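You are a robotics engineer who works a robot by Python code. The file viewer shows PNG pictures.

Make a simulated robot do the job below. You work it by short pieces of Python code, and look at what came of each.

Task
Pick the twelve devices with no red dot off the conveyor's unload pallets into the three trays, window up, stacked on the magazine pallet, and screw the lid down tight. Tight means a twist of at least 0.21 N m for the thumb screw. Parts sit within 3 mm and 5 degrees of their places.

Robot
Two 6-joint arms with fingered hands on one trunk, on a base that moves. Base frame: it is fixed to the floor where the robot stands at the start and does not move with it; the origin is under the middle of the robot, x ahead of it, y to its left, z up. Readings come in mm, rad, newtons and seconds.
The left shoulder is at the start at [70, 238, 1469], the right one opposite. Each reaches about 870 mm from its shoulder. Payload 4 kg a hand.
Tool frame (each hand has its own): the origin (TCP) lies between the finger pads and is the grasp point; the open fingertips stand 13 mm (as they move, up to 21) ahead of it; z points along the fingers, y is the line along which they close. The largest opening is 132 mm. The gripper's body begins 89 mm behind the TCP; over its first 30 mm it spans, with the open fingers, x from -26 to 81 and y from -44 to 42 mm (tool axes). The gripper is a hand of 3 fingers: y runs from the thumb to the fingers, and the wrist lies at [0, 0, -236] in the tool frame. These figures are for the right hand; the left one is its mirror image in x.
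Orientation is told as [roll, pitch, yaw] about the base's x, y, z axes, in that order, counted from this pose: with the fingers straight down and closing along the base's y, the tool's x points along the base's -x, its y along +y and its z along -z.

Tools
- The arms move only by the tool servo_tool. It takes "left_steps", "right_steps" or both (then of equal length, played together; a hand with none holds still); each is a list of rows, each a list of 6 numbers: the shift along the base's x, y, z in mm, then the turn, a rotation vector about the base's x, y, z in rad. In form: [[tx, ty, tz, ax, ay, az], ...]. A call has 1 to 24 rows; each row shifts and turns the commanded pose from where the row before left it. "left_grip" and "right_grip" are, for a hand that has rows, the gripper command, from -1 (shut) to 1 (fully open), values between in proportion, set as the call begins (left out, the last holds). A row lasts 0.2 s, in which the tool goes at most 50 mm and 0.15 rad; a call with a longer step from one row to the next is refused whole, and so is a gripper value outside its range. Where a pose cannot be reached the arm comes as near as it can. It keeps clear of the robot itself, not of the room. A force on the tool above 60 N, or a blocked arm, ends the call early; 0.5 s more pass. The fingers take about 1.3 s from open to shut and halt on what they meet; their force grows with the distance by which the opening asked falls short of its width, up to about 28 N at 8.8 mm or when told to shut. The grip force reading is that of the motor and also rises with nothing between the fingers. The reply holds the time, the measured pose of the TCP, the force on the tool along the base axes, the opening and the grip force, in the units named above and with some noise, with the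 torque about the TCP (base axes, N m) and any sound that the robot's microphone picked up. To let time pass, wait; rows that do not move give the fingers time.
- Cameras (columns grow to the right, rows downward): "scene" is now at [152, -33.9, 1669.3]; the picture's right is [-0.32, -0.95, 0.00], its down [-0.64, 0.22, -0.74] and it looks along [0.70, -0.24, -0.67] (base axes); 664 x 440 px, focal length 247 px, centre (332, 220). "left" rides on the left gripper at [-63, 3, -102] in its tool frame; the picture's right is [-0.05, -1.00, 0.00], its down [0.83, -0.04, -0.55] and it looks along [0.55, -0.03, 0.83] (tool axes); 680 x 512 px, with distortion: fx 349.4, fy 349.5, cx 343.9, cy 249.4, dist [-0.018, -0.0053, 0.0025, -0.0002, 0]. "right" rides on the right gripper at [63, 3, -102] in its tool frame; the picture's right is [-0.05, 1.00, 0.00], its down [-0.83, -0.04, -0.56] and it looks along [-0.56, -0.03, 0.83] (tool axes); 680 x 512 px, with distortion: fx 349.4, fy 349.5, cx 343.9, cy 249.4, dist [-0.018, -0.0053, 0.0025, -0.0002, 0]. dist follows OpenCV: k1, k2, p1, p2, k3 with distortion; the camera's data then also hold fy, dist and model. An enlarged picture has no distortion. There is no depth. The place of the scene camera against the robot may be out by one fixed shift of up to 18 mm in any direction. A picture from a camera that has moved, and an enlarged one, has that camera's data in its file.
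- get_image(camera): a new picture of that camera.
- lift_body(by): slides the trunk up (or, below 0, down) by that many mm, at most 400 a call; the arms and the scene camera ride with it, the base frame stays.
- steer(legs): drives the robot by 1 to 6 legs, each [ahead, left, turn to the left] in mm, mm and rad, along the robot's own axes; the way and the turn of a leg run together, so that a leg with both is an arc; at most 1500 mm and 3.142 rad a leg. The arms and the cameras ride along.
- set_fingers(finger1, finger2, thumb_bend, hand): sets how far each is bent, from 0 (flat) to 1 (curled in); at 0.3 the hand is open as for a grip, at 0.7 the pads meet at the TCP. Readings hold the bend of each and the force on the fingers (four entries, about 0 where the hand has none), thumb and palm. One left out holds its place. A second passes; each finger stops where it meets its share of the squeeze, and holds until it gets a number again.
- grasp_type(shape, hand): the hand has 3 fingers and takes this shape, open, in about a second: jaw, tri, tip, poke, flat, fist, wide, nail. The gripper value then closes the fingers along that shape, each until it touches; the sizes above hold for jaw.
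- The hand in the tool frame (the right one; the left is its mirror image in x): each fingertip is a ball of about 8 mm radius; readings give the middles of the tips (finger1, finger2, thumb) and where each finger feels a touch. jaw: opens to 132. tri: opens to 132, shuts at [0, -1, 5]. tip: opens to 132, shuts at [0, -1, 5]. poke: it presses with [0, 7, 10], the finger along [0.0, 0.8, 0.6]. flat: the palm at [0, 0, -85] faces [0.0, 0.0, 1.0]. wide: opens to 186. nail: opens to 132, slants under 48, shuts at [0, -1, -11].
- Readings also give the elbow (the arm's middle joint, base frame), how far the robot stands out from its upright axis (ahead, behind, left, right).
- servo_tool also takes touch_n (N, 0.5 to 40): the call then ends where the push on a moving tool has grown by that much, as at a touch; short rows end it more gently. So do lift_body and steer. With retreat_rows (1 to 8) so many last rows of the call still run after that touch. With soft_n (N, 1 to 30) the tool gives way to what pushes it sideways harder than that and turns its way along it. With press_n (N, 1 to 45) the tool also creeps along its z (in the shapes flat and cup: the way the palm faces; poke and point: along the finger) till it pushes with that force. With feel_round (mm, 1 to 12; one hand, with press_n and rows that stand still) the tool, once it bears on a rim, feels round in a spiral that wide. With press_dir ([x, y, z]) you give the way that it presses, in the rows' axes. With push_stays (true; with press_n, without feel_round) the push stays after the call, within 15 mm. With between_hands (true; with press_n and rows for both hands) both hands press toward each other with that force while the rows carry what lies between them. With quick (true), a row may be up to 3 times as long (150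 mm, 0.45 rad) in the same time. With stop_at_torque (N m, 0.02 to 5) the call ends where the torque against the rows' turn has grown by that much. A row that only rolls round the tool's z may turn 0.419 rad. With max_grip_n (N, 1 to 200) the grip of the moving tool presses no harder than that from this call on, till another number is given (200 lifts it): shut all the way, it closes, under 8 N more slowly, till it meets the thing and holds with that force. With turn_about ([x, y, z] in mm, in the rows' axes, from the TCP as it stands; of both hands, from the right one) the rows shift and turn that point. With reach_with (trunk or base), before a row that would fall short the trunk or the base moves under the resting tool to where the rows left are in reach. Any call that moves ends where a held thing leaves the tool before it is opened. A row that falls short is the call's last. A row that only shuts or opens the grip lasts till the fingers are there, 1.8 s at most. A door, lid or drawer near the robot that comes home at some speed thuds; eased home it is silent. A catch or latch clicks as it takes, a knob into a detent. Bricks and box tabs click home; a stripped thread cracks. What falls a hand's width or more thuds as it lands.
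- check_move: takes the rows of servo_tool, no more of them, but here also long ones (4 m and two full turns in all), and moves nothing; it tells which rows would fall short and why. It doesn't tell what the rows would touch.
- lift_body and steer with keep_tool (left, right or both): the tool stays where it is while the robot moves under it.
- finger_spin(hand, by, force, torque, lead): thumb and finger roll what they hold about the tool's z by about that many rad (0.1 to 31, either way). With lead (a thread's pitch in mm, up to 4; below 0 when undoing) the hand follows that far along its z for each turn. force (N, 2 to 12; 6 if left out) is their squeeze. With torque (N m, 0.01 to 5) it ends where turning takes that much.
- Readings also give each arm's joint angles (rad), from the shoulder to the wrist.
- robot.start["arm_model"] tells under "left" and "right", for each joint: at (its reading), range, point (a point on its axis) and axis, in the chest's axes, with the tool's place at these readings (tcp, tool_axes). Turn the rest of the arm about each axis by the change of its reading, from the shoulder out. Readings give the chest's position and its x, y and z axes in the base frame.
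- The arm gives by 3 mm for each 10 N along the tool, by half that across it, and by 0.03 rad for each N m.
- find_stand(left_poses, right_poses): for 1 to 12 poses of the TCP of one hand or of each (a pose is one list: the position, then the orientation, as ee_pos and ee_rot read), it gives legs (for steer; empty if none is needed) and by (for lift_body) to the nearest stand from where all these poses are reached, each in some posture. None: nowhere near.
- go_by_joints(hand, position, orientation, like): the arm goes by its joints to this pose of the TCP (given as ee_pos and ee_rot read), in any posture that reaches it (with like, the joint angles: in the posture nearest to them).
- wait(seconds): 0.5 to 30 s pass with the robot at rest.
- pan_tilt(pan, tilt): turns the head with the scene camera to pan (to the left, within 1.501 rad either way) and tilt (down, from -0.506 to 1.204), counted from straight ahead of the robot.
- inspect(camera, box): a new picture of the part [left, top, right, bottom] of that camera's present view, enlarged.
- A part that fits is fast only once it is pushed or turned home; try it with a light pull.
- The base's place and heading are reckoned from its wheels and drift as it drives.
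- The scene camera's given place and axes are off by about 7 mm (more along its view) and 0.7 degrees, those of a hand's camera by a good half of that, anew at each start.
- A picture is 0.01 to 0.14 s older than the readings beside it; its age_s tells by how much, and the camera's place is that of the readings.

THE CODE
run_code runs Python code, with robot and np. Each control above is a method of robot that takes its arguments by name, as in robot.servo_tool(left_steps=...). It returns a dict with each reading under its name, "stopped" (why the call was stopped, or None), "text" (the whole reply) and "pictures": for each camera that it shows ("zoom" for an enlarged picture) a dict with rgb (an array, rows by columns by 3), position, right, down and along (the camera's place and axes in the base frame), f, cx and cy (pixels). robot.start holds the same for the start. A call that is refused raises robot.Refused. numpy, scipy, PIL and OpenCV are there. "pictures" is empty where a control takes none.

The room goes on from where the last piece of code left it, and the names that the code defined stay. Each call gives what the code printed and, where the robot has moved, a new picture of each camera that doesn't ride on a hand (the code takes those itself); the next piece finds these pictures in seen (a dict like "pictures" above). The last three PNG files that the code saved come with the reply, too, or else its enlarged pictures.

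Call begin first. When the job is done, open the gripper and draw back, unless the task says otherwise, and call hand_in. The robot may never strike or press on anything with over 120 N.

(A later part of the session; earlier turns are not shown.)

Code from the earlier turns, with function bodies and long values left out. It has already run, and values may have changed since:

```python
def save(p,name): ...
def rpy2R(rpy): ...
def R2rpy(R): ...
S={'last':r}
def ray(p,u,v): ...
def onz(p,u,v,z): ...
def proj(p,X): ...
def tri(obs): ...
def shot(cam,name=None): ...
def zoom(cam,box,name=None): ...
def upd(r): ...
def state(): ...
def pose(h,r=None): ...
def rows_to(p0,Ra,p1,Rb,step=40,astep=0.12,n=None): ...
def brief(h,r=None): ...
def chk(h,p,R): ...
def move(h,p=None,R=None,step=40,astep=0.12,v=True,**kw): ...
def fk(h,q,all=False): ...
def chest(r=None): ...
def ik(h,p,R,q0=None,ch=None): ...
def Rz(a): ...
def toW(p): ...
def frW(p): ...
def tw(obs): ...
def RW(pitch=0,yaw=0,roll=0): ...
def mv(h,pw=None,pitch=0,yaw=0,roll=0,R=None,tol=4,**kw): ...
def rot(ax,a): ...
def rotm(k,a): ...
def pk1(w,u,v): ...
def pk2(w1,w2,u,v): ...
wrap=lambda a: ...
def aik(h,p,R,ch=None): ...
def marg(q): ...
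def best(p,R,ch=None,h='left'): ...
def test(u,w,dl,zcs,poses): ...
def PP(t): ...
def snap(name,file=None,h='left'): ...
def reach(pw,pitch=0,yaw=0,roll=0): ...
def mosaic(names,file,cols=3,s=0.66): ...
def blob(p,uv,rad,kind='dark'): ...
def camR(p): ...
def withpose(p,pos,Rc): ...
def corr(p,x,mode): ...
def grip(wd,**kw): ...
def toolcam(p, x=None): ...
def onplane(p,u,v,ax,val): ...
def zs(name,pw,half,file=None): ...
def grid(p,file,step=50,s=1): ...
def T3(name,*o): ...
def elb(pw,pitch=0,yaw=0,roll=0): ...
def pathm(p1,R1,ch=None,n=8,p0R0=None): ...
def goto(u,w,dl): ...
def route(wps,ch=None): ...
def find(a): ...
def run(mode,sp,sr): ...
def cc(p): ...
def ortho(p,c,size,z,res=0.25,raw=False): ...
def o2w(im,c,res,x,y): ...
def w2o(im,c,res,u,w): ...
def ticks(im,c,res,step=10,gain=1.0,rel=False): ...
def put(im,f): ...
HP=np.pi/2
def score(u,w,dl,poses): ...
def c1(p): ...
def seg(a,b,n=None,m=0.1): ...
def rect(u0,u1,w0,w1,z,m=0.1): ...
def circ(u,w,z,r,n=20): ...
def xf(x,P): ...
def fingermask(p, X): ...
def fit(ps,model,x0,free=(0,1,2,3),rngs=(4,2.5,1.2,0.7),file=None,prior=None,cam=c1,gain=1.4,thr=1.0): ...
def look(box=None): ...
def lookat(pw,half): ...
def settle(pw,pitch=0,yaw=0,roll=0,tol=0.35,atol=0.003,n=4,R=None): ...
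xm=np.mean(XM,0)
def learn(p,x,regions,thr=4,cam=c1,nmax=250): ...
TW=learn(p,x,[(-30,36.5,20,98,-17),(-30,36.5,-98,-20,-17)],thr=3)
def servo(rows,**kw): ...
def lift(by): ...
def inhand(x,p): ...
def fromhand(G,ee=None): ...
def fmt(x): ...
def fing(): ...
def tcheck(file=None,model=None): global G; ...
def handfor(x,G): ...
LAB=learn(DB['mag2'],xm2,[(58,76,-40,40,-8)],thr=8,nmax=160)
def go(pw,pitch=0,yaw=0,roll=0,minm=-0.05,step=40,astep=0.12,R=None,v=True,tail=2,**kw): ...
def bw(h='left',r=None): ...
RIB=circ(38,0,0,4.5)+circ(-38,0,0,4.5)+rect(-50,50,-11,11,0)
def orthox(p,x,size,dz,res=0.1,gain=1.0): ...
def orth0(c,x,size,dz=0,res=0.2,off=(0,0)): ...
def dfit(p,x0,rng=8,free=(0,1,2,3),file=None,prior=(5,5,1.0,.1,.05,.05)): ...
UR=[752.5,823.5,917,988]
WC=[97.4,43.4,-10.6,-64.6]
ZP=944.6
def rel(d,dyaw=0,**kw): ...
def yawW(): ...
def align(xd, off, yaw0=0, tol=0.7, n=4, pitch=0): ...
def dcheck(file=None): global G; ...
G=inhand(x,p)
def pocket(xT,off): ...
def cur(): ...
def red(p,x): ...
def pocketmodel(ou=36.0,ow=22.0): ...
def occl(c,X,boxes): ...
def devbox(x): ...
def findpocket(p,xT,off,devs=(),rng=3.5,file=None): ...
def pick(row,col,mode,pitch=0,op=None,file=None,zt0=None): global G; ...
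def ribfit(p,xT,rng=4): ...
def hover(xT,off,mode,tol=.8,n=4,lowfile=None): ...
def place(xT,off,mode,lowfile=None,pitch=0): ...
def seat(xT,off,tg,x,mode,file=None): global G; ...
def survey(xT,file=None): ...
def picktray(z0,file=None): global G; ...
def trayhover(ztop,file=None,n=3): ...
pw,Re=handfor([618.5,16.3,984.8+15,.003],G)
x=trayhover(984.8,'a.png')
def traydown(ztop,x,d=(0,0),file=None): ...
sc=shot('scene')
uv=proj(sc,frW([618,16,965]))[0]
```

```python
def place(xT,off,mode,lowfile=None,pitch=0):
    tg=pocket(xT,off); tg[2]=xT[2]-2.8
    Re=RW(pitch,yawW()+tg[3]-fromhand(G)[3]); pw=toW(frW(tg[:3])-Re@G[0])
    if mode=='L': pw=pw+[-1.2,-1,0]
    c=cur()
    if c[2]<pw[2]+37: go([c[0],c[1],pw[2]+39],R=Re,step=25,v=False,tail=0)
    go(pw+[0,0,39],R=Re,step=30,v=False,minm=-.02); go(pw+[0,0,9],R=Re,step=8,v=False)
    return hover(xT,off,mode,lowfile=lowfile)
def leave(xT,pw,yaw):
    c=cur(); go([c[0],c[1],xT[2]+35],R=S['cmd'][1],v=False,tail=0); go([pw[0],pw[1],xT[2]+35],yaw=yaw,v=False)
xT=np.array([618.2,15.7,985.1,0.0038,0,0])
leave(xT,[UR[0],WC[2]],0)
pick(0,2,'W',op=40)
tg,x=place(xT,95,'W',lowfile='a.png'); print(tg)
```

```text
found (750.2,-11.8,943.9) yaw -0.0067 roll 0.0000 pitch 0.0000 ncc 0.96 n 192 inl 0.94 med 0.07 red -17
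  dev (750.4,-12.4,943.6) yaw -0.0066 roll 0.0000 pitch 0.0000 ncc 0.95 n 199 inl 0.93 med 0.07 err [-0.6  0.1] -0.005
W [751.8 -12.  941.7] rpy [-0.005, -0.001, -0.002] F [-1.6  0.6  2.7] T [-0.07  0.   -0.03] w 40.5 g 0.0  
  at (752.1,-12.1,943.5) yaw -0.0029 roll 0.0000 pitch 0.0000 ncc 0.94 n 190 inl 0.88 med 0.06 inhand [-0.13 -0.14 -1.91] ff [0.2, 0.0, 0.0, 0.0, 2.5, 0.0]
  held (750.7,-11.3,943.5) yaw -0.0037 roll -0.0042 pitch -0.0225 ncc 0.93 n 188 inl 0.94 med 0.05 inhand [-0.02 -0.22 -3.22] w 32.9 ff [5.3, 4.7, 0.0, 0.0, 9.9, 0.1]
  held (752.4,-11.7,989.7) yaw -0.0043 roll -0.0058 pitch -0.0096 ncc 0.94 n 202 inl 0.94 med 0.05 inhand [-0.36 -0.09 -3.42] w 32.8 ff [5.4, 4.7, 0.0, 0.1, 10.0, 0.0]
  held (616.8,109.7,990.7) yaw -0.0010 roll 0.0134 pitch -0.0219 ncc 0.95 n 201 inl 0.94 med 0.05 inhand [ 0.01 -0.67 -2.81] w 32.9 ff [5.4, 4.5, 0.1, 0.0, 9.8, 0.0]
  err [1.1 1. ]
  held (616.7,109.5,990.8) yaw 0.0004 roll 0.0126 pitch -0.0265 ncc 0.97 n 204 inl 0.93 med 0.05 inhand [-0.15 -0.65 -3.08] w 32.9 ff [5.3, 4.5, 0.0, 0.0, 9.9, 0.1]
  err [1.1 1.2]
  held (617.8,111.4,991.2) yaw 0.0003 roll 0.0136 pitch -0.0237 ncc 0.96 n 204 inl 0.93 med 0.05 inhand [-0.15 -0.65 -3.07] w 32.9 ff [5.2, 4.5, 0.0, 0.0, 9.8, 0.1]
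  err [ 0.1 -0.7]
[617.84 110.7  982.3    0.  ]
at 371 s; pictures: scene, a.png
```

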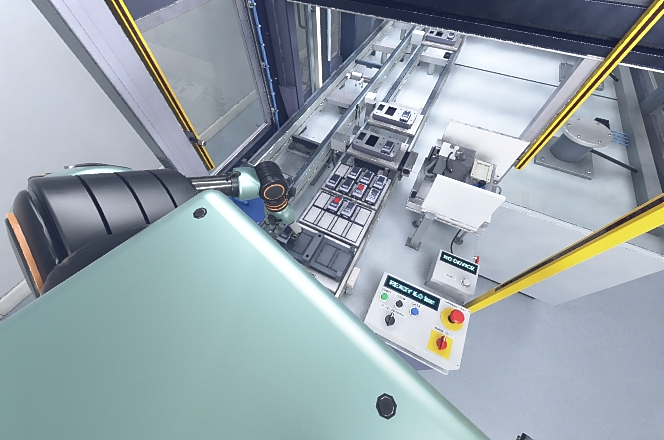

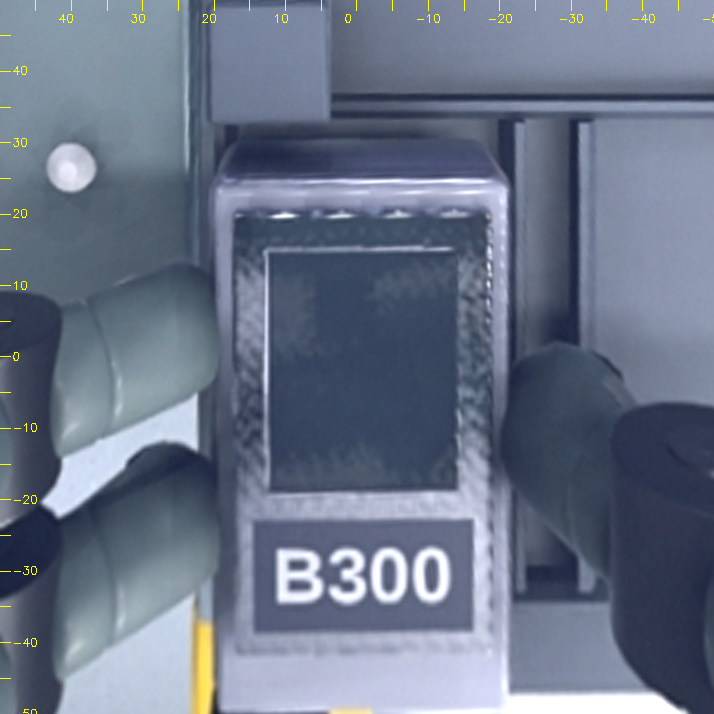

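```python
tg[:2]=[618.1,109.8]; rel([0.2,-1.3,0],v=False); x,p=dcheck()
d=seat(xT,95,tg,x,'W',file='a.png')
leave(xT,[800,43],0)
c0,C0=chest()
for dz in(-100,-150,-200,-240):
    for pt in(0,-.05,-.1): print(dz,pt,[round(best(frW([UR[3],w,z]),RW(pt),(c0+[0,0,dz],C0))[1],2) for w in WC[1:] for z in(942,988)])
```

```text
held (617.5,109.3,991.6) yaw -0.0001 roll 0.0137 pitch -0.0258 ncc 0.97 n 204 inl 0.93 med 0.05 inhand [-0.17 -0.65 -3.1 ] w 32.9 ff [5.4, 4.6, 0.0, 0.0, 9.8, 0.0]
W [618.5 109.3 979.4] rpy [0.0, -0.002, 0.006] F [-0.7 -0.1  0.6] T [0.02 0.01 0.  ] w 33.3 g 11.6 TOUCH in row 9 ( 
  held (618.9,109.0,982.9) yaw 0.0006 roll 0.0130 pitch -0.0126 ncc 0.94 n 204 inl 0.92 med 0.05 inhand [-0.36 -0.29 -3.53] w 33.4 ff [5.1, 5.5, 0.0, 0.0, 10.5, 0.0]
SEATED (618.8,109.4,982.6) yaw 0.0017 roll 0.0171 pitch -0.0140 ncc 0.91 n 193 inl 0.89 med 0.08 dev from target [ 0.7 -0.4  0.3]
-100 0 [-1, -1, -1, -1, -1, -1]
-100 -0.05 [-1, -1, -1, -1, -1, -1]
-100 -0.1 [-1, np.float64(-0.14), -1, np.float64(-0.06), -1, np.float64(-0.17)]
-150 0 [-1, -1, -1, -1, -1, -1]
-150 -0.05 [-1, np.float64(-0.15), -1, np.float64(-0.07), -1, np.float64(-0.19)]
-150 -0.1 [np.float64(-0.09), np.float64(0.13), np.float64(-0.03), np.float64(0.16), np.float64(-0.12), np.float64(0.12)]
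-200 0 [-1, -1, -1, -1, -1, -1]
-200 -0.05 [np.float64(-0.12), np.float64(0.05), np.float64(-0.05), np.float64(0.09), np.float64(-0.14), np.float64(0.04)]
-200 -0.1 [np.float64(0.14), np.float64(0.23), np.float64(0.17), np.float64(0.26), np.float64(0.13), np.float64(0.23)]
-240 0 [-1, -1, -1, np.float64(-0.15), -1, -1]
-240 -0.05 [np.float64(0.04), np.float64(0.11), np.float64(0.08), np.float64(0.14), np.float64(0.03), np.float64(0.1)]
-240 -0.1 [np.float64(0.23), np.float64(0.22), np.float64(0.25), np.float64(0.2), np.float64(0.22), np.float64(0.22)]
at 381 s; pictures: scene, a.png
```

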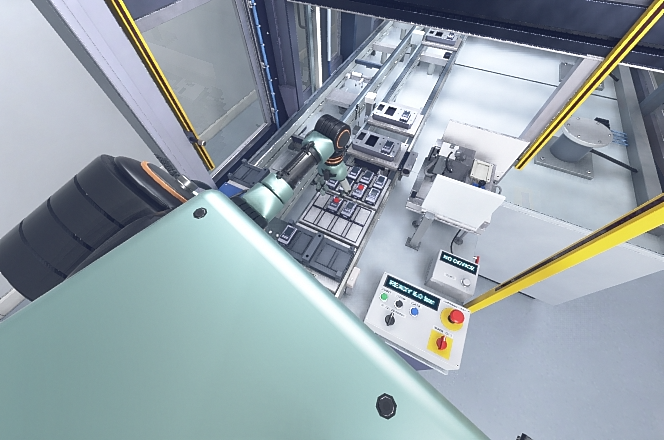

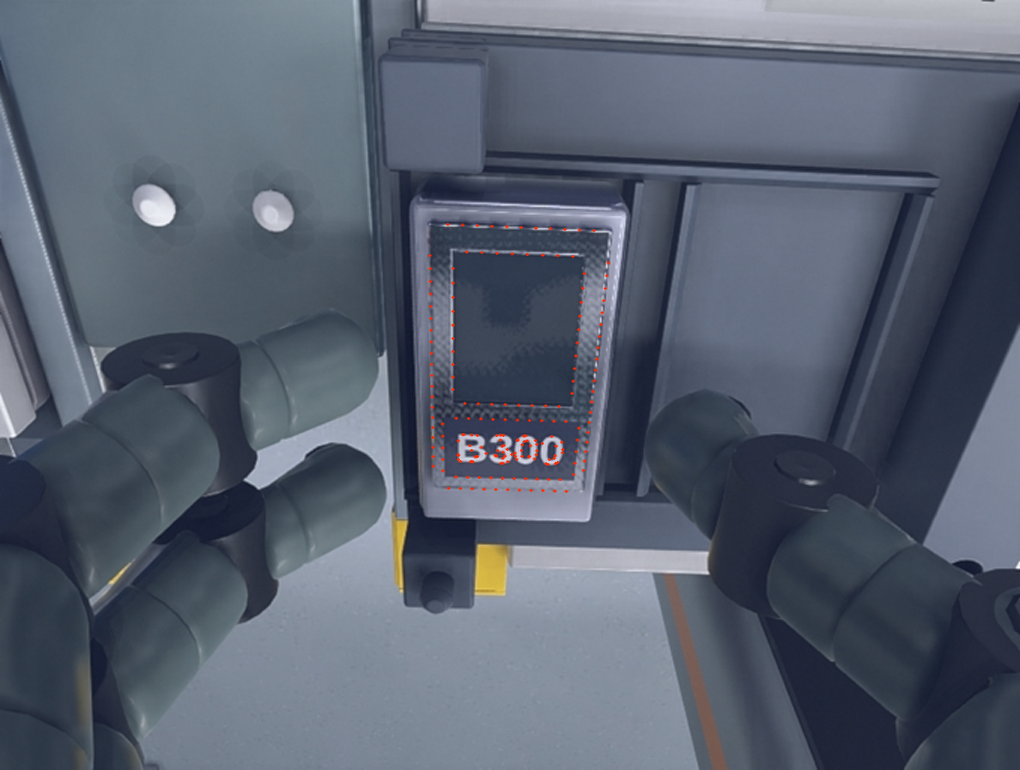

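```python
def info(pw,pitch,yaw,zc):
    c0,C0=chest(); ch=(np.r_[c0[:2],zc],C0); q,m=best(frW(pw),RW(pitch,yaw),ch)
    if q is None: return None
    p,R,pts=fk('left',q,True); return round(float(m),2),toW(C0@pts[3]+ch[0]).round().tolist(),np.round(q[[1,3,5]],2).tolist()
for pw,pt,zs in(((860,43,1020),-.25,(1489,1440,1390)),((940,43,1000),-.3,(1489,1440,1390,1300,1240)),((960,43,1000),-.25,(1440,1390,1300,1240)),((983,43,975),-.06,(1260,1240,1220)),((983,-64,988),-.06,(1260,1240,1220)),((983,-64,942),-.06,(1260,1240,1220)),((917,97,942),0,(1400,1370,1340,1300))):
    for z in zs: print(pw,pt,z,info(pw,pt,0,z))
```

```text
(860, 43, 1020) -0.25 1489 (0.5, [491.0, 100.0, 1220.0], [0.45, 1.46, -1.5])
(860, 43, 1020) -0.25 1440 (0.38, [500.0, 111.0, 1181.0], [0.5, 1.57, -1.63])
(860, 43, 1020) -0.25 1390 (0.25, [513.0, 120.0, 1143.0], [0.55, 1.65, -1.75])
(940, 43, 1000) -0.3 1489 (0.57, [554.0, 58.0, 1249.0], [0.37, 1.02, -1.29])
(940, 43, 1000) -0.3 1440 (0.57, [555.0, 67.0, 1203.0], [0.41, 1.16, -1.43])
(940, 43, 1000) -0.3 1390 (0.44, [562.0, 75.0, 1161.0], [0.44, 1.27, -1.57])
(940, 43, 1000) -0.3 1300 (0.22, [583.0, 81.0, 1096.0], [0.48, 1.39, -1.78])
(940, 43, 1000) -0.3 1240 (0.09, [603.0, 79.0, 1060.0], [0.49, 1.42, -1.91])
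(960, 43, 1000) -0.25 1440 (0.51, [585.0, 51.0, 1227.0], [0.38, 0.96, -1.42])
(960, 43, 1000) -0.25 1390 (0.45, [588.0, 58.0, 1183.0], [0.41, 1.08, -1.56])
(960, 43, 1000) -0.25 1300 (0.23, [606.0, 63.0, 1117.0], [0.44, 1.21, -1.77])
(960, 43, 1000) -0.25 1240 (0.11, [622.0, 61.0, 1081.0], [0.45, 1.23, -1.9])
(983, 43, 975) -0.06 1260 (0.2, [656.0, 28.0, 1164.0], [0.37, 0.65, -1.75])
(983, 43, 975) -0.06 1240 (0.21, [658.0, 28.0, 1151.0], [0.37, 0.66, -1.79])
(983, 43, 975) -0.06 1220 (0.18, [660.0, 28.0, 1140.0], [0.37, 0.67, -1.83])
(983, -64, 988) -0.06 1260 (0.2, [659.0, -30.0, 1169.0], [0.19, 0.65, -1.78])
(983, -64, 988) -0.06 1240 (0.19, [661.0, -31.0, 1157.0], [0.19, 0.66, -1.82])
(983, -64, 988) -0.06 1220 (0.16, [663.0, -32.0, 1147.0], [0.19, 0.66, -1.85])
(983, -64, 942) -0.06 1260 (0.14, [654.0, -30.0, 1156.0], [0.18, 0.59, -1.67])
(983, -64, 942) -0.06 1240 (0.17, [656.0, -30.0, 1141.0], [0.19, 0.62, -1.72])
(983, -64, 942) -0.06 1220 (0.2, [658.0, -30.0, 1127.0], [0.19, 0.65, -1.77])
(917, 97, 942) 0 1400 (0.26, [604.0, 67.0, 1216.0], [0.45, 0.71, -1.54])
(917, 97, 942) 0 1370 (0.37, [601.0, 73.0, 1185.0], [0.47, 0.82, -1.64])
(917, 97, 942) 0 1340 (0.28, [601.0, 78.0, 1157.0], [0.49, 0.9, -1.73])
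(917, 97, 942) 0 1300 (0.18, [605.0, 83.0, 1125.0], [0.51, 0.99, -1.83])
at 381 s; pictures: none, as the robot has not moved
```

```python
def liftk(zc):
    by=zc-chest()[0][2]; r=upd(robot.lift_body(by=float(by),keep_tool='left')); st=r['stopped']; state(); S['cmd']=pose('left'); print('trunk',toW(chest()[0]).round(1),st); bw()
    assert not st
def reachout(w):
    go([930,w,1000],pitch=-.3,v=False); liftk(1390); go([980,w,995],pitch=-.2,v=False); liftk(1250)
def reachin():
    c=cur(); go([980,c[1],995],pitch=-.2,v=False); liftk(1390); go([930,c[1],1005],pitch=-.3,v=False); liftk(1489)
reachout(43)
print(toW(S['last']['left_elbow']),toW(S['last']['right_ee_pos']))
snap('far','a.png')
```

```text
trunk [ 223.5 -219.1 1391.6] None
W [929.1  42.8 999.1] rpy [-0.001, -0.299, -0.002] F [-0.9 -0.1 -0.3] T [ 0.    0.02 -0.02] w 43.3 g 0.0  
trunk [ 224.4 -219.7 1246.7] None
W [979.1  45.  997.4] rpy [-0.001, -0.197, -0.001] F [ 0.2  0.6 -0.1] T [-0.01 -0.03  0.01] w 43.3 g 0.1  
[ 634.57   50.46 1111.1 ] [ 395.43 -599.26  762.  ]
at 391 s; pictures: scene, a.png
```

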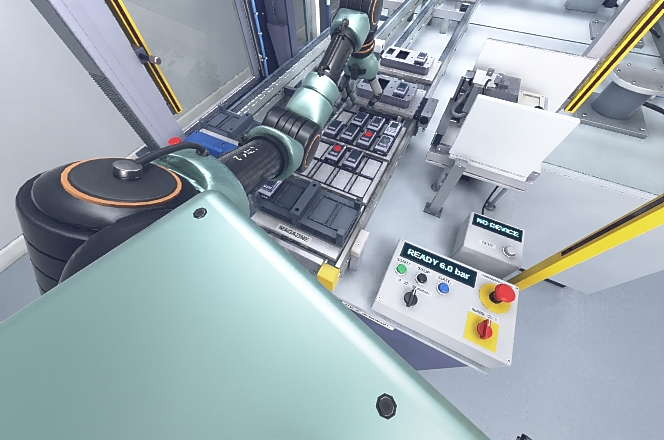

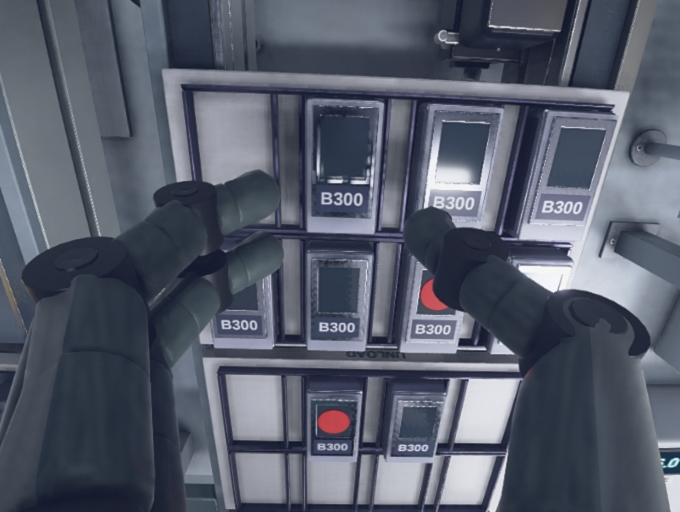

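```python
state(); p=look()
for rw,cl in((3,1),(3,2),(3,3),(2,1)):
    x,i=dfit(p,[UR[rw],WC[cl],ZP-.8,0]); print(rw,cl,fmt(x),i,round(red(p,x)))
    if (rw,cl)==(3,1): u3=x[0]
    if rw==2: u2=x[0]
UR[3]=u3; UR[2]=u2
pick(3,1,'W',pitch=-.06,file='a.png',zt0=1.1)
```

```text
3 1 (990.3,44.2,943.9) yaw -0.0140 roll 0.0000 pitch 0.0000 ncc 0.92 n 178 inl 0.77 med 0.16 -22
3 2 (990.5,-9.5,944.4) yaw -0.0038 roll 0.0000 pitch 0.0000 ncc 0.80 n 149 inl 0.78 med 0.15 -20
3 3 (991.0,-62.3,945.8) yaw 0.0016 roll 0.0000 pitch 0.0000 ncc 0.88 n 192 inl 0.93 med 0.09 -23
2 1 (917.1,44.3,943.6) yaw 0.0071 roll 0.0000 pitch 0.0000 ncc 0.89 n 173 inl 0.64 med 0.20 -22
found (991.9,44.5,942.9) yaw -0.0015 roll 0.0000 pitch 0.0000 ncc 0.95 n 192 inl 0.88 med 0.07 red -22
  dev (991.7,43.6,943.9) yaw -0.0057 roll 0.0000 pitch 0.0000 ncc 0.95 n 195 inl 0.88 med 0.07 err [-0.6 -0.7] -0.005
W [992.4  44.7 944.5] rpy [-0.001, -0.062, -0.001] F [ 0.5 -0.8  1.2] T [-0.04 -0.01  0.01] w 36.3 g 0.0  
  at (992.2,43.5,945.3) yaw 0.0008 roll 0.0000 pitch 0.0000 ncc 0.93 n 199 inl 0.91 med 0.07 inhand [ 0.32 -1.14 -0.49] ff [0.0, 0.1, 0.1, 0.0, 0.0, 0.0]
  held (992.2,44.3,945.5) yaw -0.0005 roll -0.0012 pitch -0.0004 ncc 0.94 n 199 inl 0.93 med 0.07 inhand [ 0.3  -0.16 -0.79] w 31.1 ff [4.9, 5.5, 0.0, 0.1, 10.6, 0.0]
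  held (990.8,44.5,988.3) yaw -0.0032 roll 0.0080 pitch 0.0108 ncc 0.93 n 197 inl 0.92 med 0.07 inhand [ 0.67 -0.19 -0.23] w 31.1 ff [4.9, 5.6, 0.0, 0.1, 10.1, 0.1]
at 403 s; pictures: scene, a.png
```

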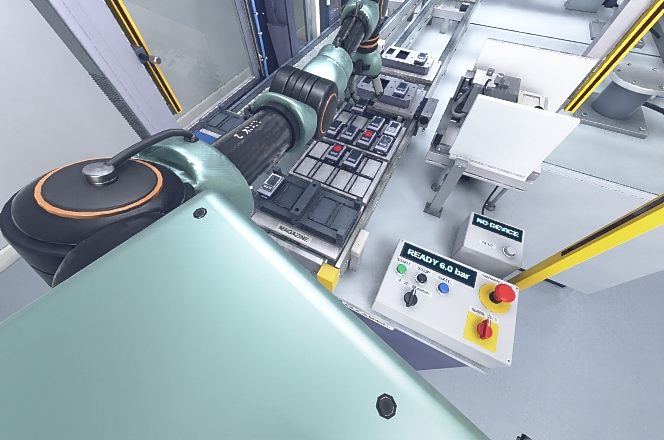

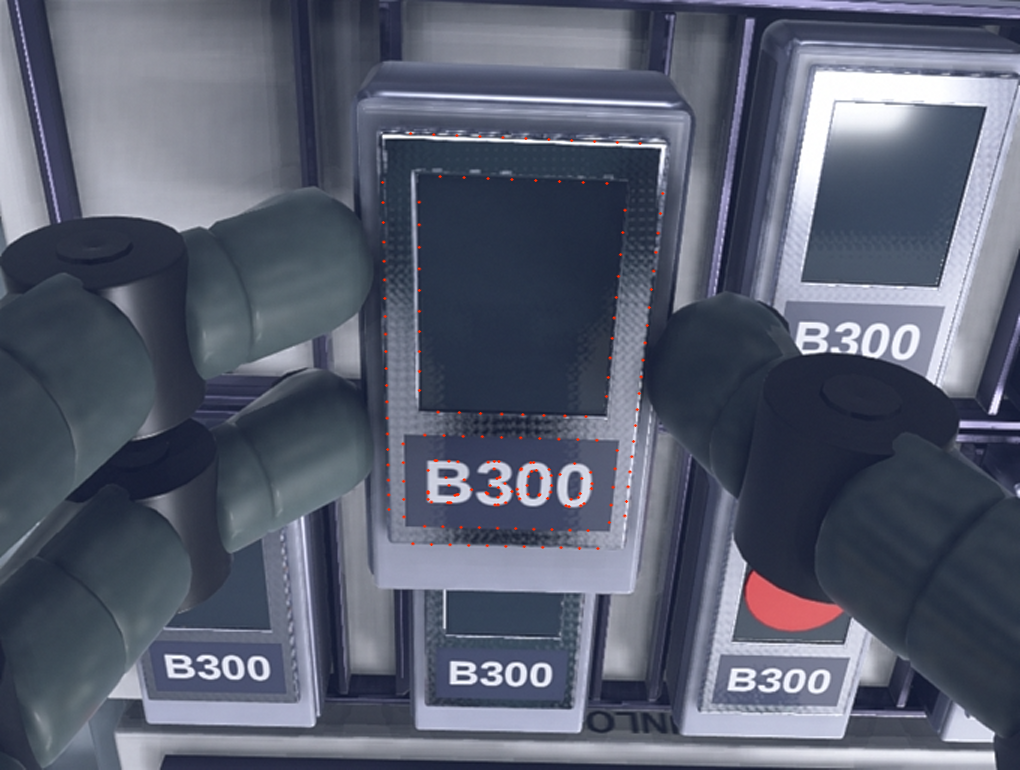

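```python
reachin(); dcheck()
go([800,20,1021],pitch=-.06,step=25,v=False); dcheck()
print(chk('left',frW([618,-79,1021]),RW(-.06)))
tg,x=place(xT,-95.2,'W',lowfile='a.png',pitch=-.06); print(tg)
```

```text
trunk [ 223.4 -219.9 1391.7] None
W [980.4  44.4 993. ] rpy [0.001, -0.203, -0.003] F [-0.7 -0.1 -0.4] T [-0.01  0.04  0.  ] w 31.1 g 11.8  
trunk [ 224.3 -220.  1488.1] None
W [ 931.    43.7 1007.6] rpy [0.0, -0.295, 0.005] F [ 0.4 -0.4  0. ] T [-0.01  0.01  0.02] w 31.1 g 12.3  
  held (930.6,43.7,1008.5) yaw 0.0023 roll 0.0085 pitch -0.2265 ncc 0.97 n 200 inl 0.91 med 0.05 inhand [-0.03 -0.14 -0.88] w 31.1 ff [5.1, 5.3, 0.0, 0.1, 10.3, 0.0]
  held (798.7,21.3,1021.0) yaw -0.0035 roll 0.0061 pitch 0.0150 ncc 0.97 n 200 inl 0.98 med 0.05 inhand [-0.1  -0.15 -0.86] w 31.1 ff [5.1, 5.5, 0.0, 0.0, 10.2, 0.1]
every row is in reach
left fingertips at the last pose, as now bent (base frame): [[595.0, -218.0, 1017.0], [572.0, -211.0, 1015.0], [571.0, -260.0, 1017.0]]
  held (618.2,-80.5,989.3) yaw 0.0128 roll 0.0103 pitch 0.0364 ncc 0.95 n 195 inl 0.91 med 0.06 inhand [ 0.32 -0.28  0.24] w 31.5 ff [5.0, 5.4, 0.0, 0.1, 9.7, 0.0]
  err [0.3 1. ]
  held (618.2,-79.5,990.8) yaw 0.0119 roll 0.0112 pitch 0.0413 ncc 0.96 n 194 inl 0.90 med 0.05 inhand [ 0.38 -0.31  0.36] w 31.5 ff [5.0, 5.4, 0.0, 0.1, 9.7, 0.0]
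  err [ 0.3 -0. ]
[618.56 -79.5  982.3    0.  ]
at 420 s; pictures: scene, a.png
```

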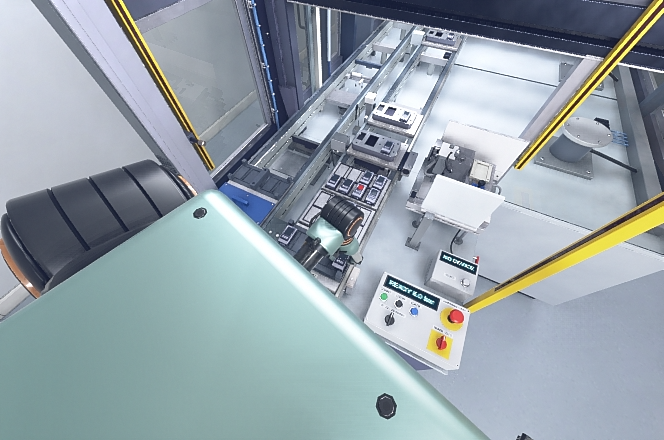

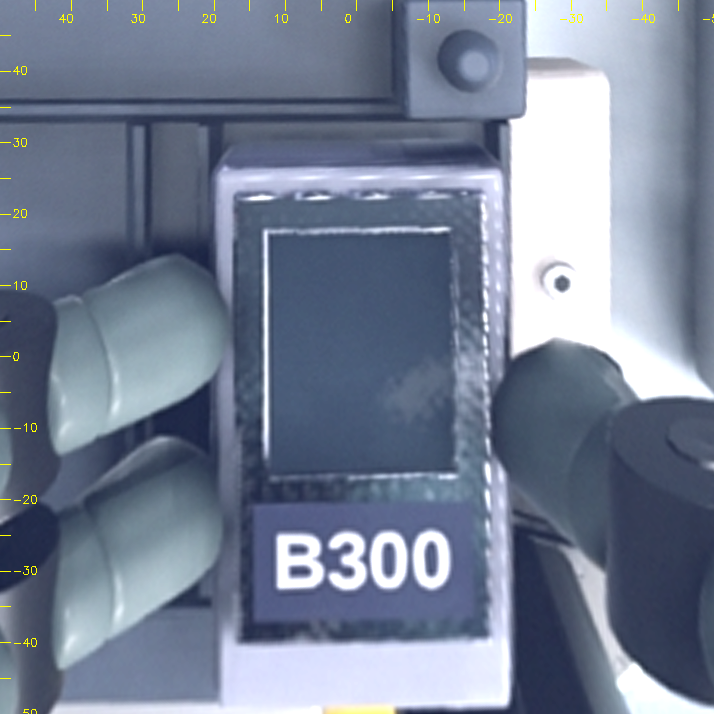

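```python
tg[:2]=[618.5,-79.4]
d=seat(xT,-95.2,tg,x,'W',file='a.png')
leave(xT,[760,-10],-.8); go([UR[1],WC[2],1000],yaw=-HP,v=False)
pick(1,2,'L',zt0=1.6,file='b.png')
tg,x=place(xT,-44.5,'L',lowfile='c.png'); print(tg)
```

```text
W [618.3 -80.3 982.5] rpy [0.0, -0.063, 0.007] F [-0.5  0.6 -0.2] T [-0.03 -0.01  0.  ] w 31.7 g 11.3 TOUCH in row 10  
  held (618.1,-81.1,983.0) yaw 0.0015 roll 0.0277 pitch -0.0120 ncc 0.95 n 195 inl 0.93 med 0.05 inhand [ 0.11 -0.84 -0.55] w 31.7 ff [5.8, 5.2, 0.1, 0.0, 10.7, 0.2]
SEATED (617.6,-79.3,981.6) yaw 0.0056 roll -0.0021 pitch 0.0078 ncc 0.95 n 197 inl 0.89 med 0.08 dev from target [-0.9  0.1 -0.7]
found (822.4,-12.6,942.8) yaw -0.0008 roll 0.0000 pitch 0.0000 ncc 0.93 n 187 inl 0.91 med 0.07 red -22
  dev (823.3,-10.7,943.1) yaw -0.0017 roll 0.0000 pitch 0.0000 ncc 0.94 n 191 inl 0.95 med 0.05 err [-0.5  2.2] 0.002
  dev (821.9,-12.0,943.9) yaw -0.0019 roll 0.0000 pitch 0.0000 ncc 0.93 n 189 inl 0.96 med 0.05 err [-0.1  0.5] 0.001
W [823.8 -10.2 942.2] rpy [0.0, -0.003, -1.574] F [ 0.2 -0.4  0.2] T [0.05 0.02 0.  ] w 67.4 g 0.1  
  at (822.9,-10.7,943.4) yaw -0.0018 roll 0.0000 pitch 0.0000 ncc 0.94 n 191 inl 0.96 med 0.05 inhand [-0.61 -0.75 -1.11] ff [0.0, 0.0, 0.1, 0.1, 0.0, 0.1]
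  held (823.5,-11.0,944.1) yaw 0.0032 roll -0.0149 pitch 0.0102 ncc 0.95 n 190 inl 0.96 med 0.05 inhand [-0.92 -0.19 -1.95] w 58.8 ff [6.2, 5.8, 0.0, 0.1, 11.8, 0.1]
  held (822.7,-13.1,989.4) yaw 0.0033 roll -0.0141 pitch 0.0107 ncc 0.95 n 193 inl 0.94 med 0.05 inhand [-1.03 -0.15 -2.14] w 58.8 ff [6.1, 5.8, 0.1, 0.1, 11.7, 0.1]
  held (617.3,-30.6,992.4) yaw 0.0017 roll 0.0169 pitch -0.0086 ncc 0.96 n 200 inl 0.92 med 0.05 inhand [-0.9  -0.23 -1.97] w 58.8 ff [6.0, 5.9, 0.0, 0.0, 11.5, 0.0]
  rib (617.1,14.9,985.1) yaw 0.0045 roll 0.0000 pitch 0.0000 n 126 inl 0.93 med 0.08
  err [-0.  1.]
  held (618.0,-29.9,990.6) yaw 0.0035 roll 0.0163 pitch -0.0062 ncc 0.96 n 190 inl 0.91 med 0.05 inhand [-0.89 -0.23 -1.96] w 58.8 ff [6.0, 5.8, 0.1, 0.0, 11.5, 0.0]
  rib (618.3,13.3,985.1) yaw 0.0052 roll 0.0000 pitch 0.0000 n 129 inl 0.96 med 0.09
  err [ 0.5 -1.4]
  held (618.5,-30.3,992.9) yaw 0.0020 roll 0.0161 pitch -0.0098 ncc 0.96 n 197 inl 0.94 med 0.06 inhand [-0.99 -0.21 -2.14] w 58.8 ff [6.1, 5.8, 0.0, 0.0, 11.5, 0.1]
  rib (617.3,15.9,985.1) yaw 0.0040 roll 0.0000 pitch 0.0000 n 123 inl 0.89 med 0.09
  err [-1.   1.7]
  held (618.3,-29.2,992.0) yaw 0.0033 roll 0.0198 pitch -0.0060 ncc 0.96 n 197 inl 0.91 med 0.05 inhand [-0.85 -0.24 -1.89] w 58.8 ff [6.0, 5.8, 0.0, 0.0, 11.6, 0.1]
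  rib (617.9,14.7,985.1) yaw 0.0043 roll 0.0000 pitch 0.0000 n 130 inl 0.94 med 0.09
  err [-0.3 -0.6]
[618.07 -29.83 982.3    0.  ]
at 453 s; pictures: scene, a.png, b.png, c.png
```

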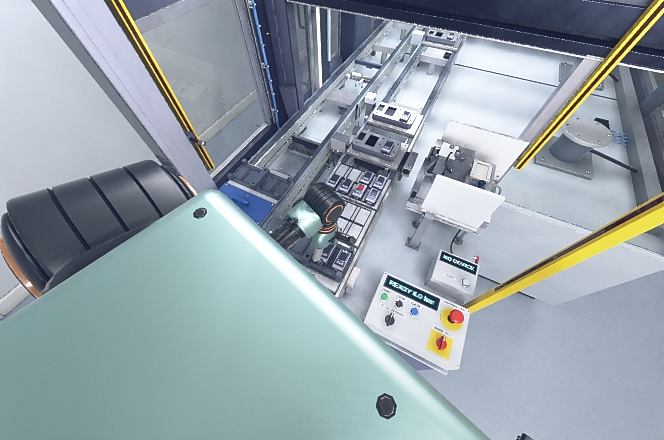

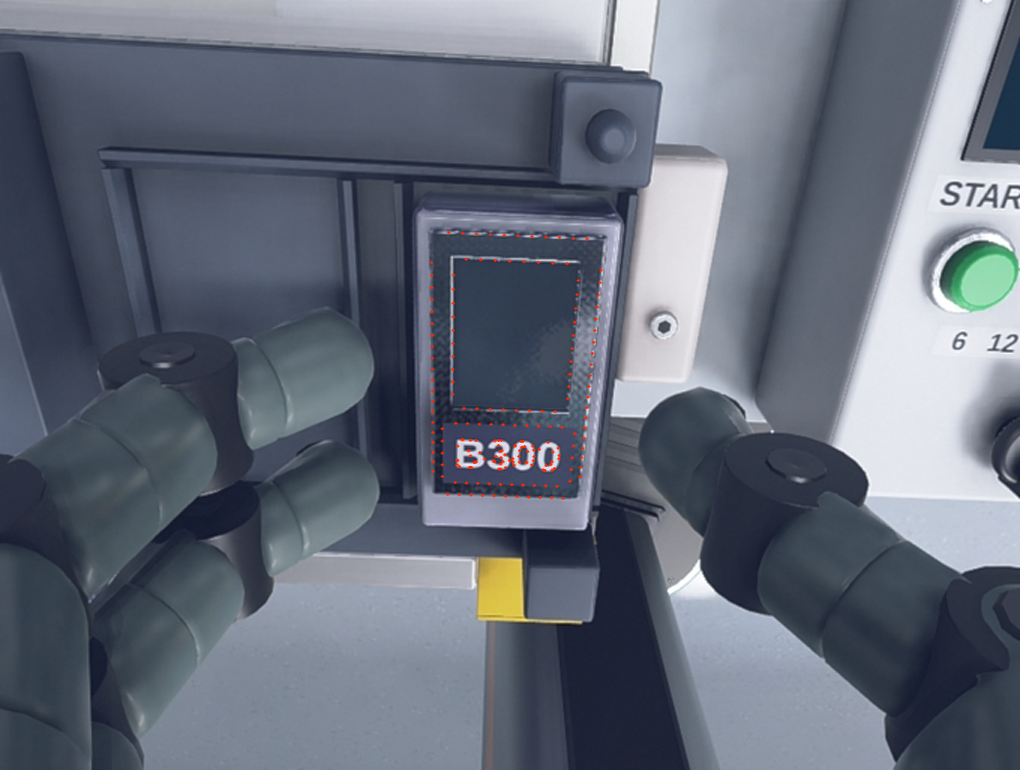

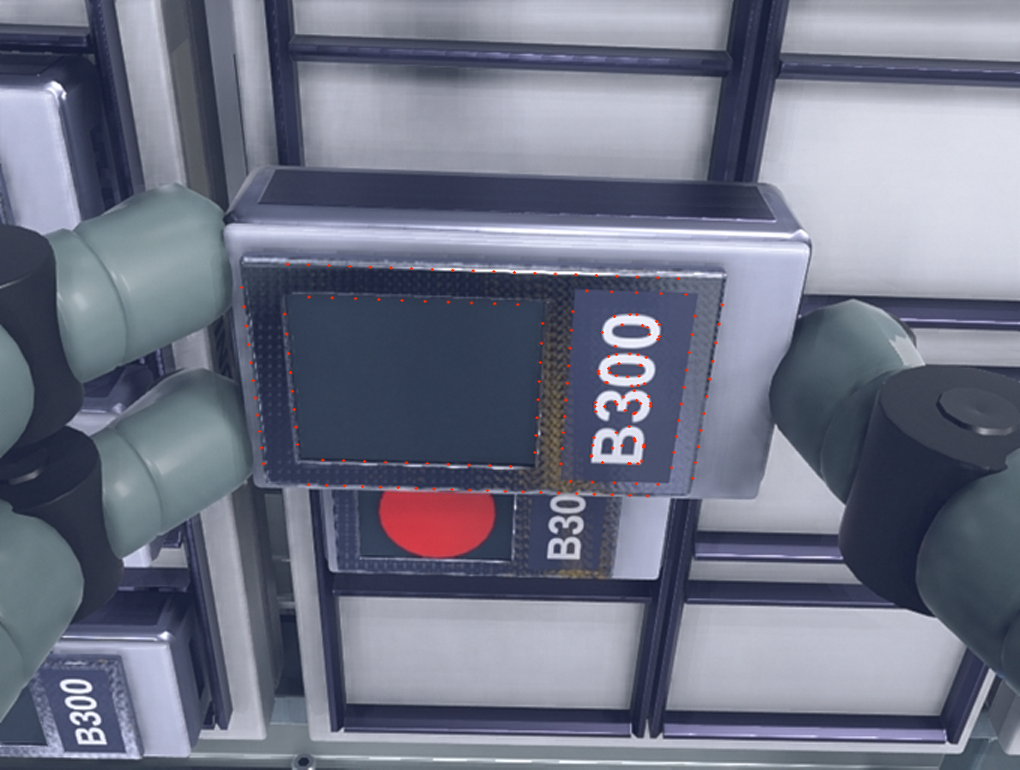

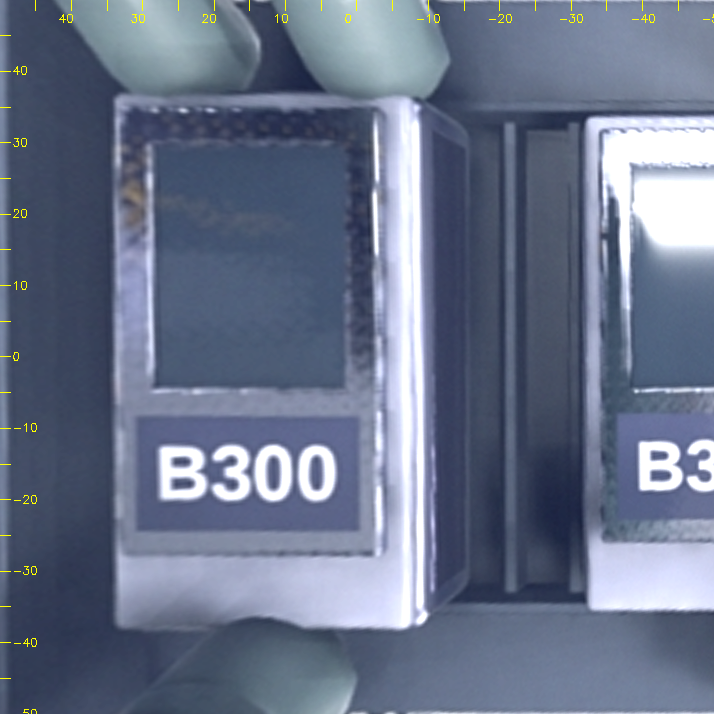

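```python
rel([0,-.4,0],v=False); x,p=dcheck()
d=seat(xT,-44.5,tg,x,'L')
leave(xT,[860,WC[0]],-HP); go([870,WC[0],995],yaw=-HP,v=False)
print([info((870,WC[0],995),0,-HP,z) for z in(1489,1430,1380)],info((917,WC[0],942),0,-HP,1380),info((917,WC[0],988),0,-HP,1380))
liftk(1385)
pick(2,0,'L',zt0=1.6,file='b.png')
go([870,WC[0],995],yaw=-HP,v=False); liftk(1489)
tg,x=place(xT,44.5,'L',lowfile='c.png'); print(tg)
```

```text
held (617.7,-29.3,992.3) yaw 0.0016 roll 0.0184 pitch -0.0095 ncc 0.96 n 200 inl 0.92 med 0.06 inhand [-0.95 -0.22 -2.05] w 58.8 ff [6.0, 5.8, 0.0, 0.1, 11.6, 0.1]
W [616.7 -28.3 981.1] rpy [-0.003, 0.007, -1.574] F [ 1.3 -0.2  0.4] T [-0.02 -0.01  0.  ] w 58.8 g 11.7 TOUCH in row 11  
  held (616.4,-29.2,983.3) yaw 0.0013 roll 0.0048 pitch -0.0051 ncc 0.95 n 200 inl 0.93 med 0.06 inhand [-0.9  -0.28 -2.25] w 58.8 ff [6.6, 5.9, 0.1, 0.1, 12.0, 0.0]
SEATED (616.6,-30.2,982.8) yaw -0.0002 roll 0.0321 pitch -0.0115 ncc 0.95 n 190 inl 0.93 med 0.08 dev from target [-1.4 -0.4  0.5]
[(0.44, [554.0, 88.0, 1260.0], [0.48, 0.98, -1.57]), (0.27, [554.0, 103.0, 1207.0], [0.53, 1.15, -1.73]), (0.15, [560.0, 112.0, 1168.0], [0.56, 1.25, -1.86])] (0.33, [602.0, 71.0, 1195.0], [0.46, 0.78, -1.61]) (0.27, [602.0, 79.0, 1199.0], [0.49, 0.91, -1.74])
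trunk [ 223.2 -218.5 1387.4] None
W [869.6  98.6 995.7] rpy [0.003, -0.008, -1.568] F [ 0.1 -0.4  0.3] T [ 0.02 -0.01 -0.01] w 69.2 g 0.2  
found (917.8,96.5,941.8) yaw -0.0058 roll 0.0000 pitch 0.0000 ncc 0.94 n 197 inl 0.91 med 0.07 red -20
  dev (916.7,98.0,941.4) yaw -0.0043 roll 0.0000 pitch 0.0000 ncc 0.95 n 195 inl 0.91 med 0.07 err [-0.3  1.8] 0.002
  dev (916.5,97.0,942.7) yaw -0.0041 roll 0.0000 pitch 0.0000 ncc 0.94 n 198 inl 0.92 med 0.07 err [-0.7 -0.1] 0.001
W [917.   97.6 941.8] rpy [-0.002, 0.005, -1.58] F [-0.  -0.3  0. ] T [0.02 0.04 0.  ] w 68.1 g 0.1  
  at (916.7,97.9,943.7) yaw -0.0097 roll 0.0000 pitch 0.0000 ncc 0.94 n 193 inl 0.93 med 0.07 inhand [ 0.44 -0.15 -2.02] ff [0.0, 0.0, 0.1, 0.1, 0.0, 0.0]
  held (917.7,97.5,944.9) yaw 0.0021 roll -0.0203 pitch 0.0169 ncc 0.95 n 195 inl 0.94 med 0.06 inhand [-0.05  0.36 -3.02] w 58.8 ff [6.4, 6.5, 0.1, 0.1, 11.4, 0.0]
  held (916.5,95.3,989.0) yaw -0.0006 roll -0.0190 pitch 0.0150 ncc 0.95 n 198 inl 0.96 med 0.06 inhand [ 0.03  0.1  -2.94] w 58.9 ff [5.9, 5.9, 0.0, 0.0, 12.0, 0.0]
trunk [ 223.6 -219.4 1484.5] None
W [869.8  97.5 994.9] rpy [-0.001, 0.003, -1.571] F [ 0.4 -1.  -0.1] T [-0.03 -0.02  0.  ] w 58.9 g 12.5  
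  held (616.9,59.3,990.3) yaw 0.0055 roll -0.0032 pitch 0.0011 ncc 0.96 n 197 inl 0.97 med 0.05 inhand [ 0.5   0.1  -2.69] w 58.9 ff [5.8, 5.8, 0.0, 0.0, 11.5, 0.0]
  rib (616.5,13.4,985.1) yaw 0.0034 roll 0.0000 pitch 0.0000 n 139 inl 0.76 med 0.16
  err [-0.5 -1.4]
  held (618.2,59.4,990.7) yaw 0.0056 roll -0.0046 pitch 0.0050 ncc 0.96 n 197 inl 0.97 med 0.06 inhand [ 0.46  0.11 -2.7 ] w 58.9 ff [5.8, 5.8, 0.0, 0.1, 11.6, 0.2]
  rib (618.2,14.3,985.1) yaw 0.0033 roll 0.0000 pitch 0.0000 n 135 inl 0.80 med 0.15
  err [-0.2 -0.6]
[618.05  58.81 982.3    0.  ]
at 492 s; pictures: scene, b.png, c.png
```

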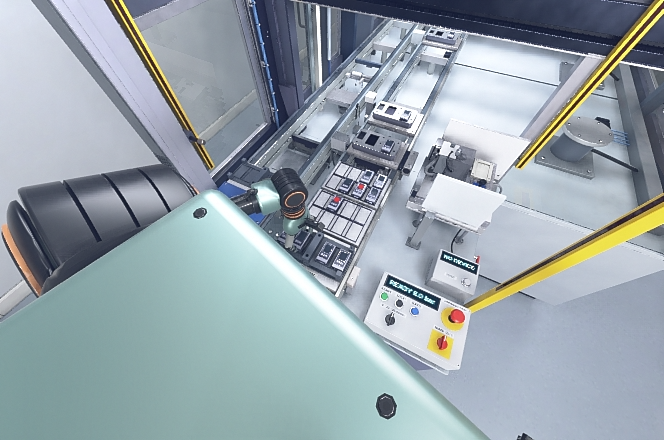

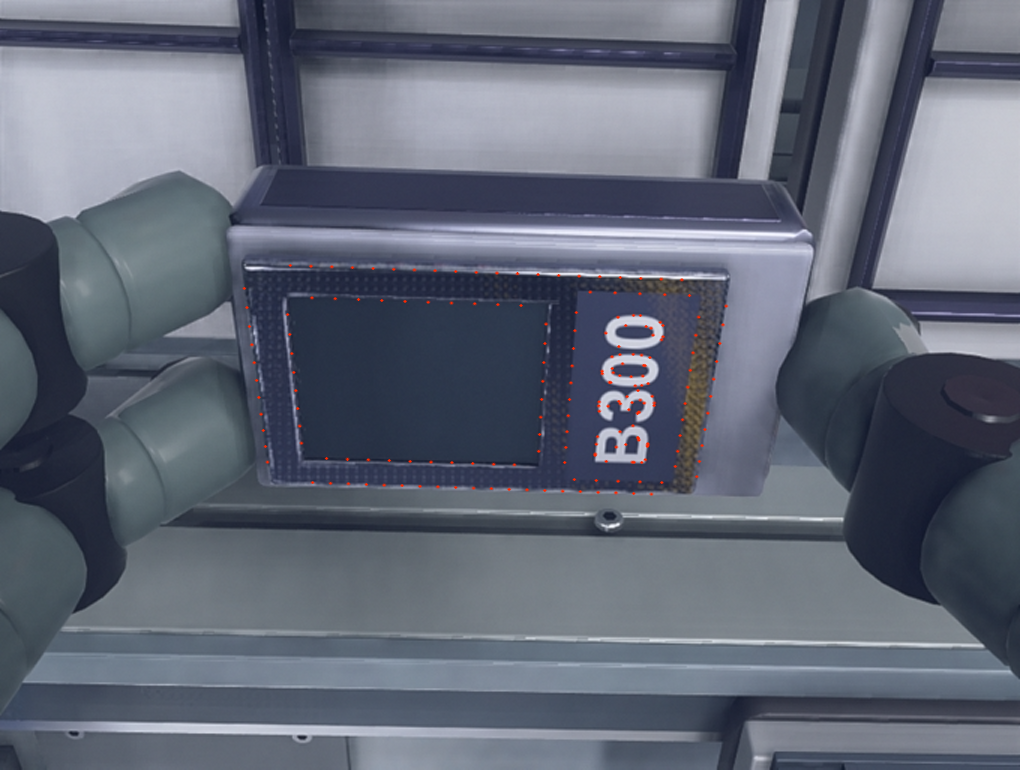

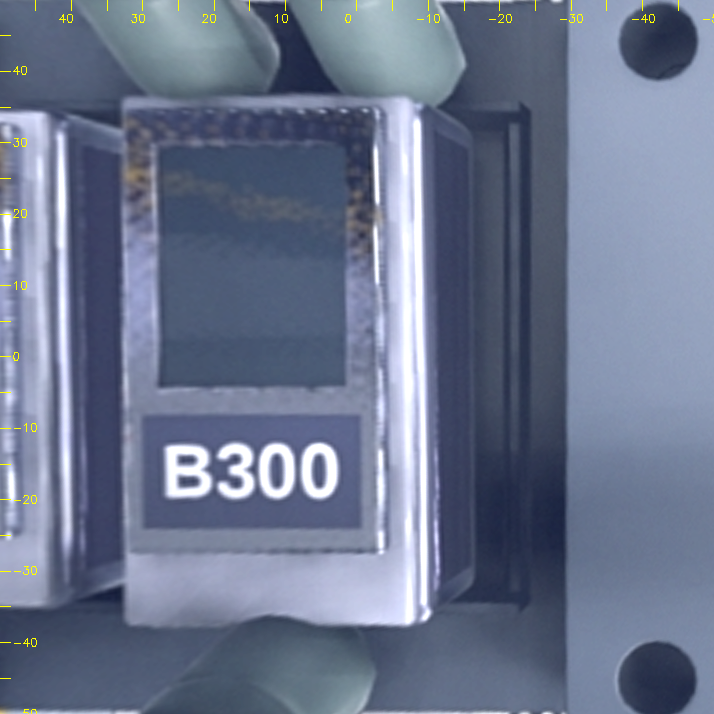

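```python
d=seat(xT,44.5,tg,x,'L')
leave(xT,[640,30],-HP); go([650,16,1050],yaw=-.8,v=False); grip(132); go([645,16,1055],pitch=-.3,v=False); state()
survey(xT,'a.png')
sc=shot('scene'); uv=proj(sc,frW([618,16,975]))[0]; zoom('scene',[uv[0]-48,uv[1]-32,uv[0]+48,uv[1]+32],'b.png')
```

```text
W [617.5  58.8 980.8] rpy [-0.001, -0.001, -1.573] F [-0.2 -0.1  0.3] T [0.05 0.04 0.01] w 58.9 g 12.0 TOUCH in row 9 ( 
  held (617.6,59.3,983.6) yaw 0.0047 roll 0.0045 pitch 0.0047 ncc 0.96 n 196 inl 0.98 med 0.05 inhand [ 0.48  0.09 -2.81] w 58.9 ff [6.1, 5.4, 0.0, 0.1, 11.6, 0.1]
SEATED (617.9,59.5,982.8) yaw 0.0054 roll 0.0010 pitch 0.0257 ncc 0.96 n 188 inl 0.93 med 0.07 dev from target [-0.2  0.7  0.5]
rib (617.5,15.6,983.9) yaw 0.0031 roll 0.0000 pitch 0.0000 n 136 inl 0.88 med 0.13
95.2 rel [ 0.4 -0.9  1.3] (617.6,109.9,982.0) yaw -0.0021 roll 0.0310 pitch 0.0129 ncc 0.90 n 131 inl 0.97 med 0.05
44.5 rel [ 0.7 -0.2  1.1] (618.0,60.0,981.8) yaw 0.0034 roll 0.0022 pitch 0.0067 ncc 0.94 n 202 inl 0.94 med 0.05
-44.5 rel [-0.   0.8  1.7] (617.5,-28.1,982.4) yaw -0.0065 roll 0.0062 pitch -0.0042 ncc 0.95 n 203 inl 0.98 med 0.06
-95.2 rel [-0.4 -0.8  0.7] (617.4,-80.4,981.4) yaw 0.0023 roll 0.0058 pitch 0.0055 ncc 0.88 n 176 inl 0.96 med 0.05
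at 505 s; pictures: scene, a.png, b.png
```

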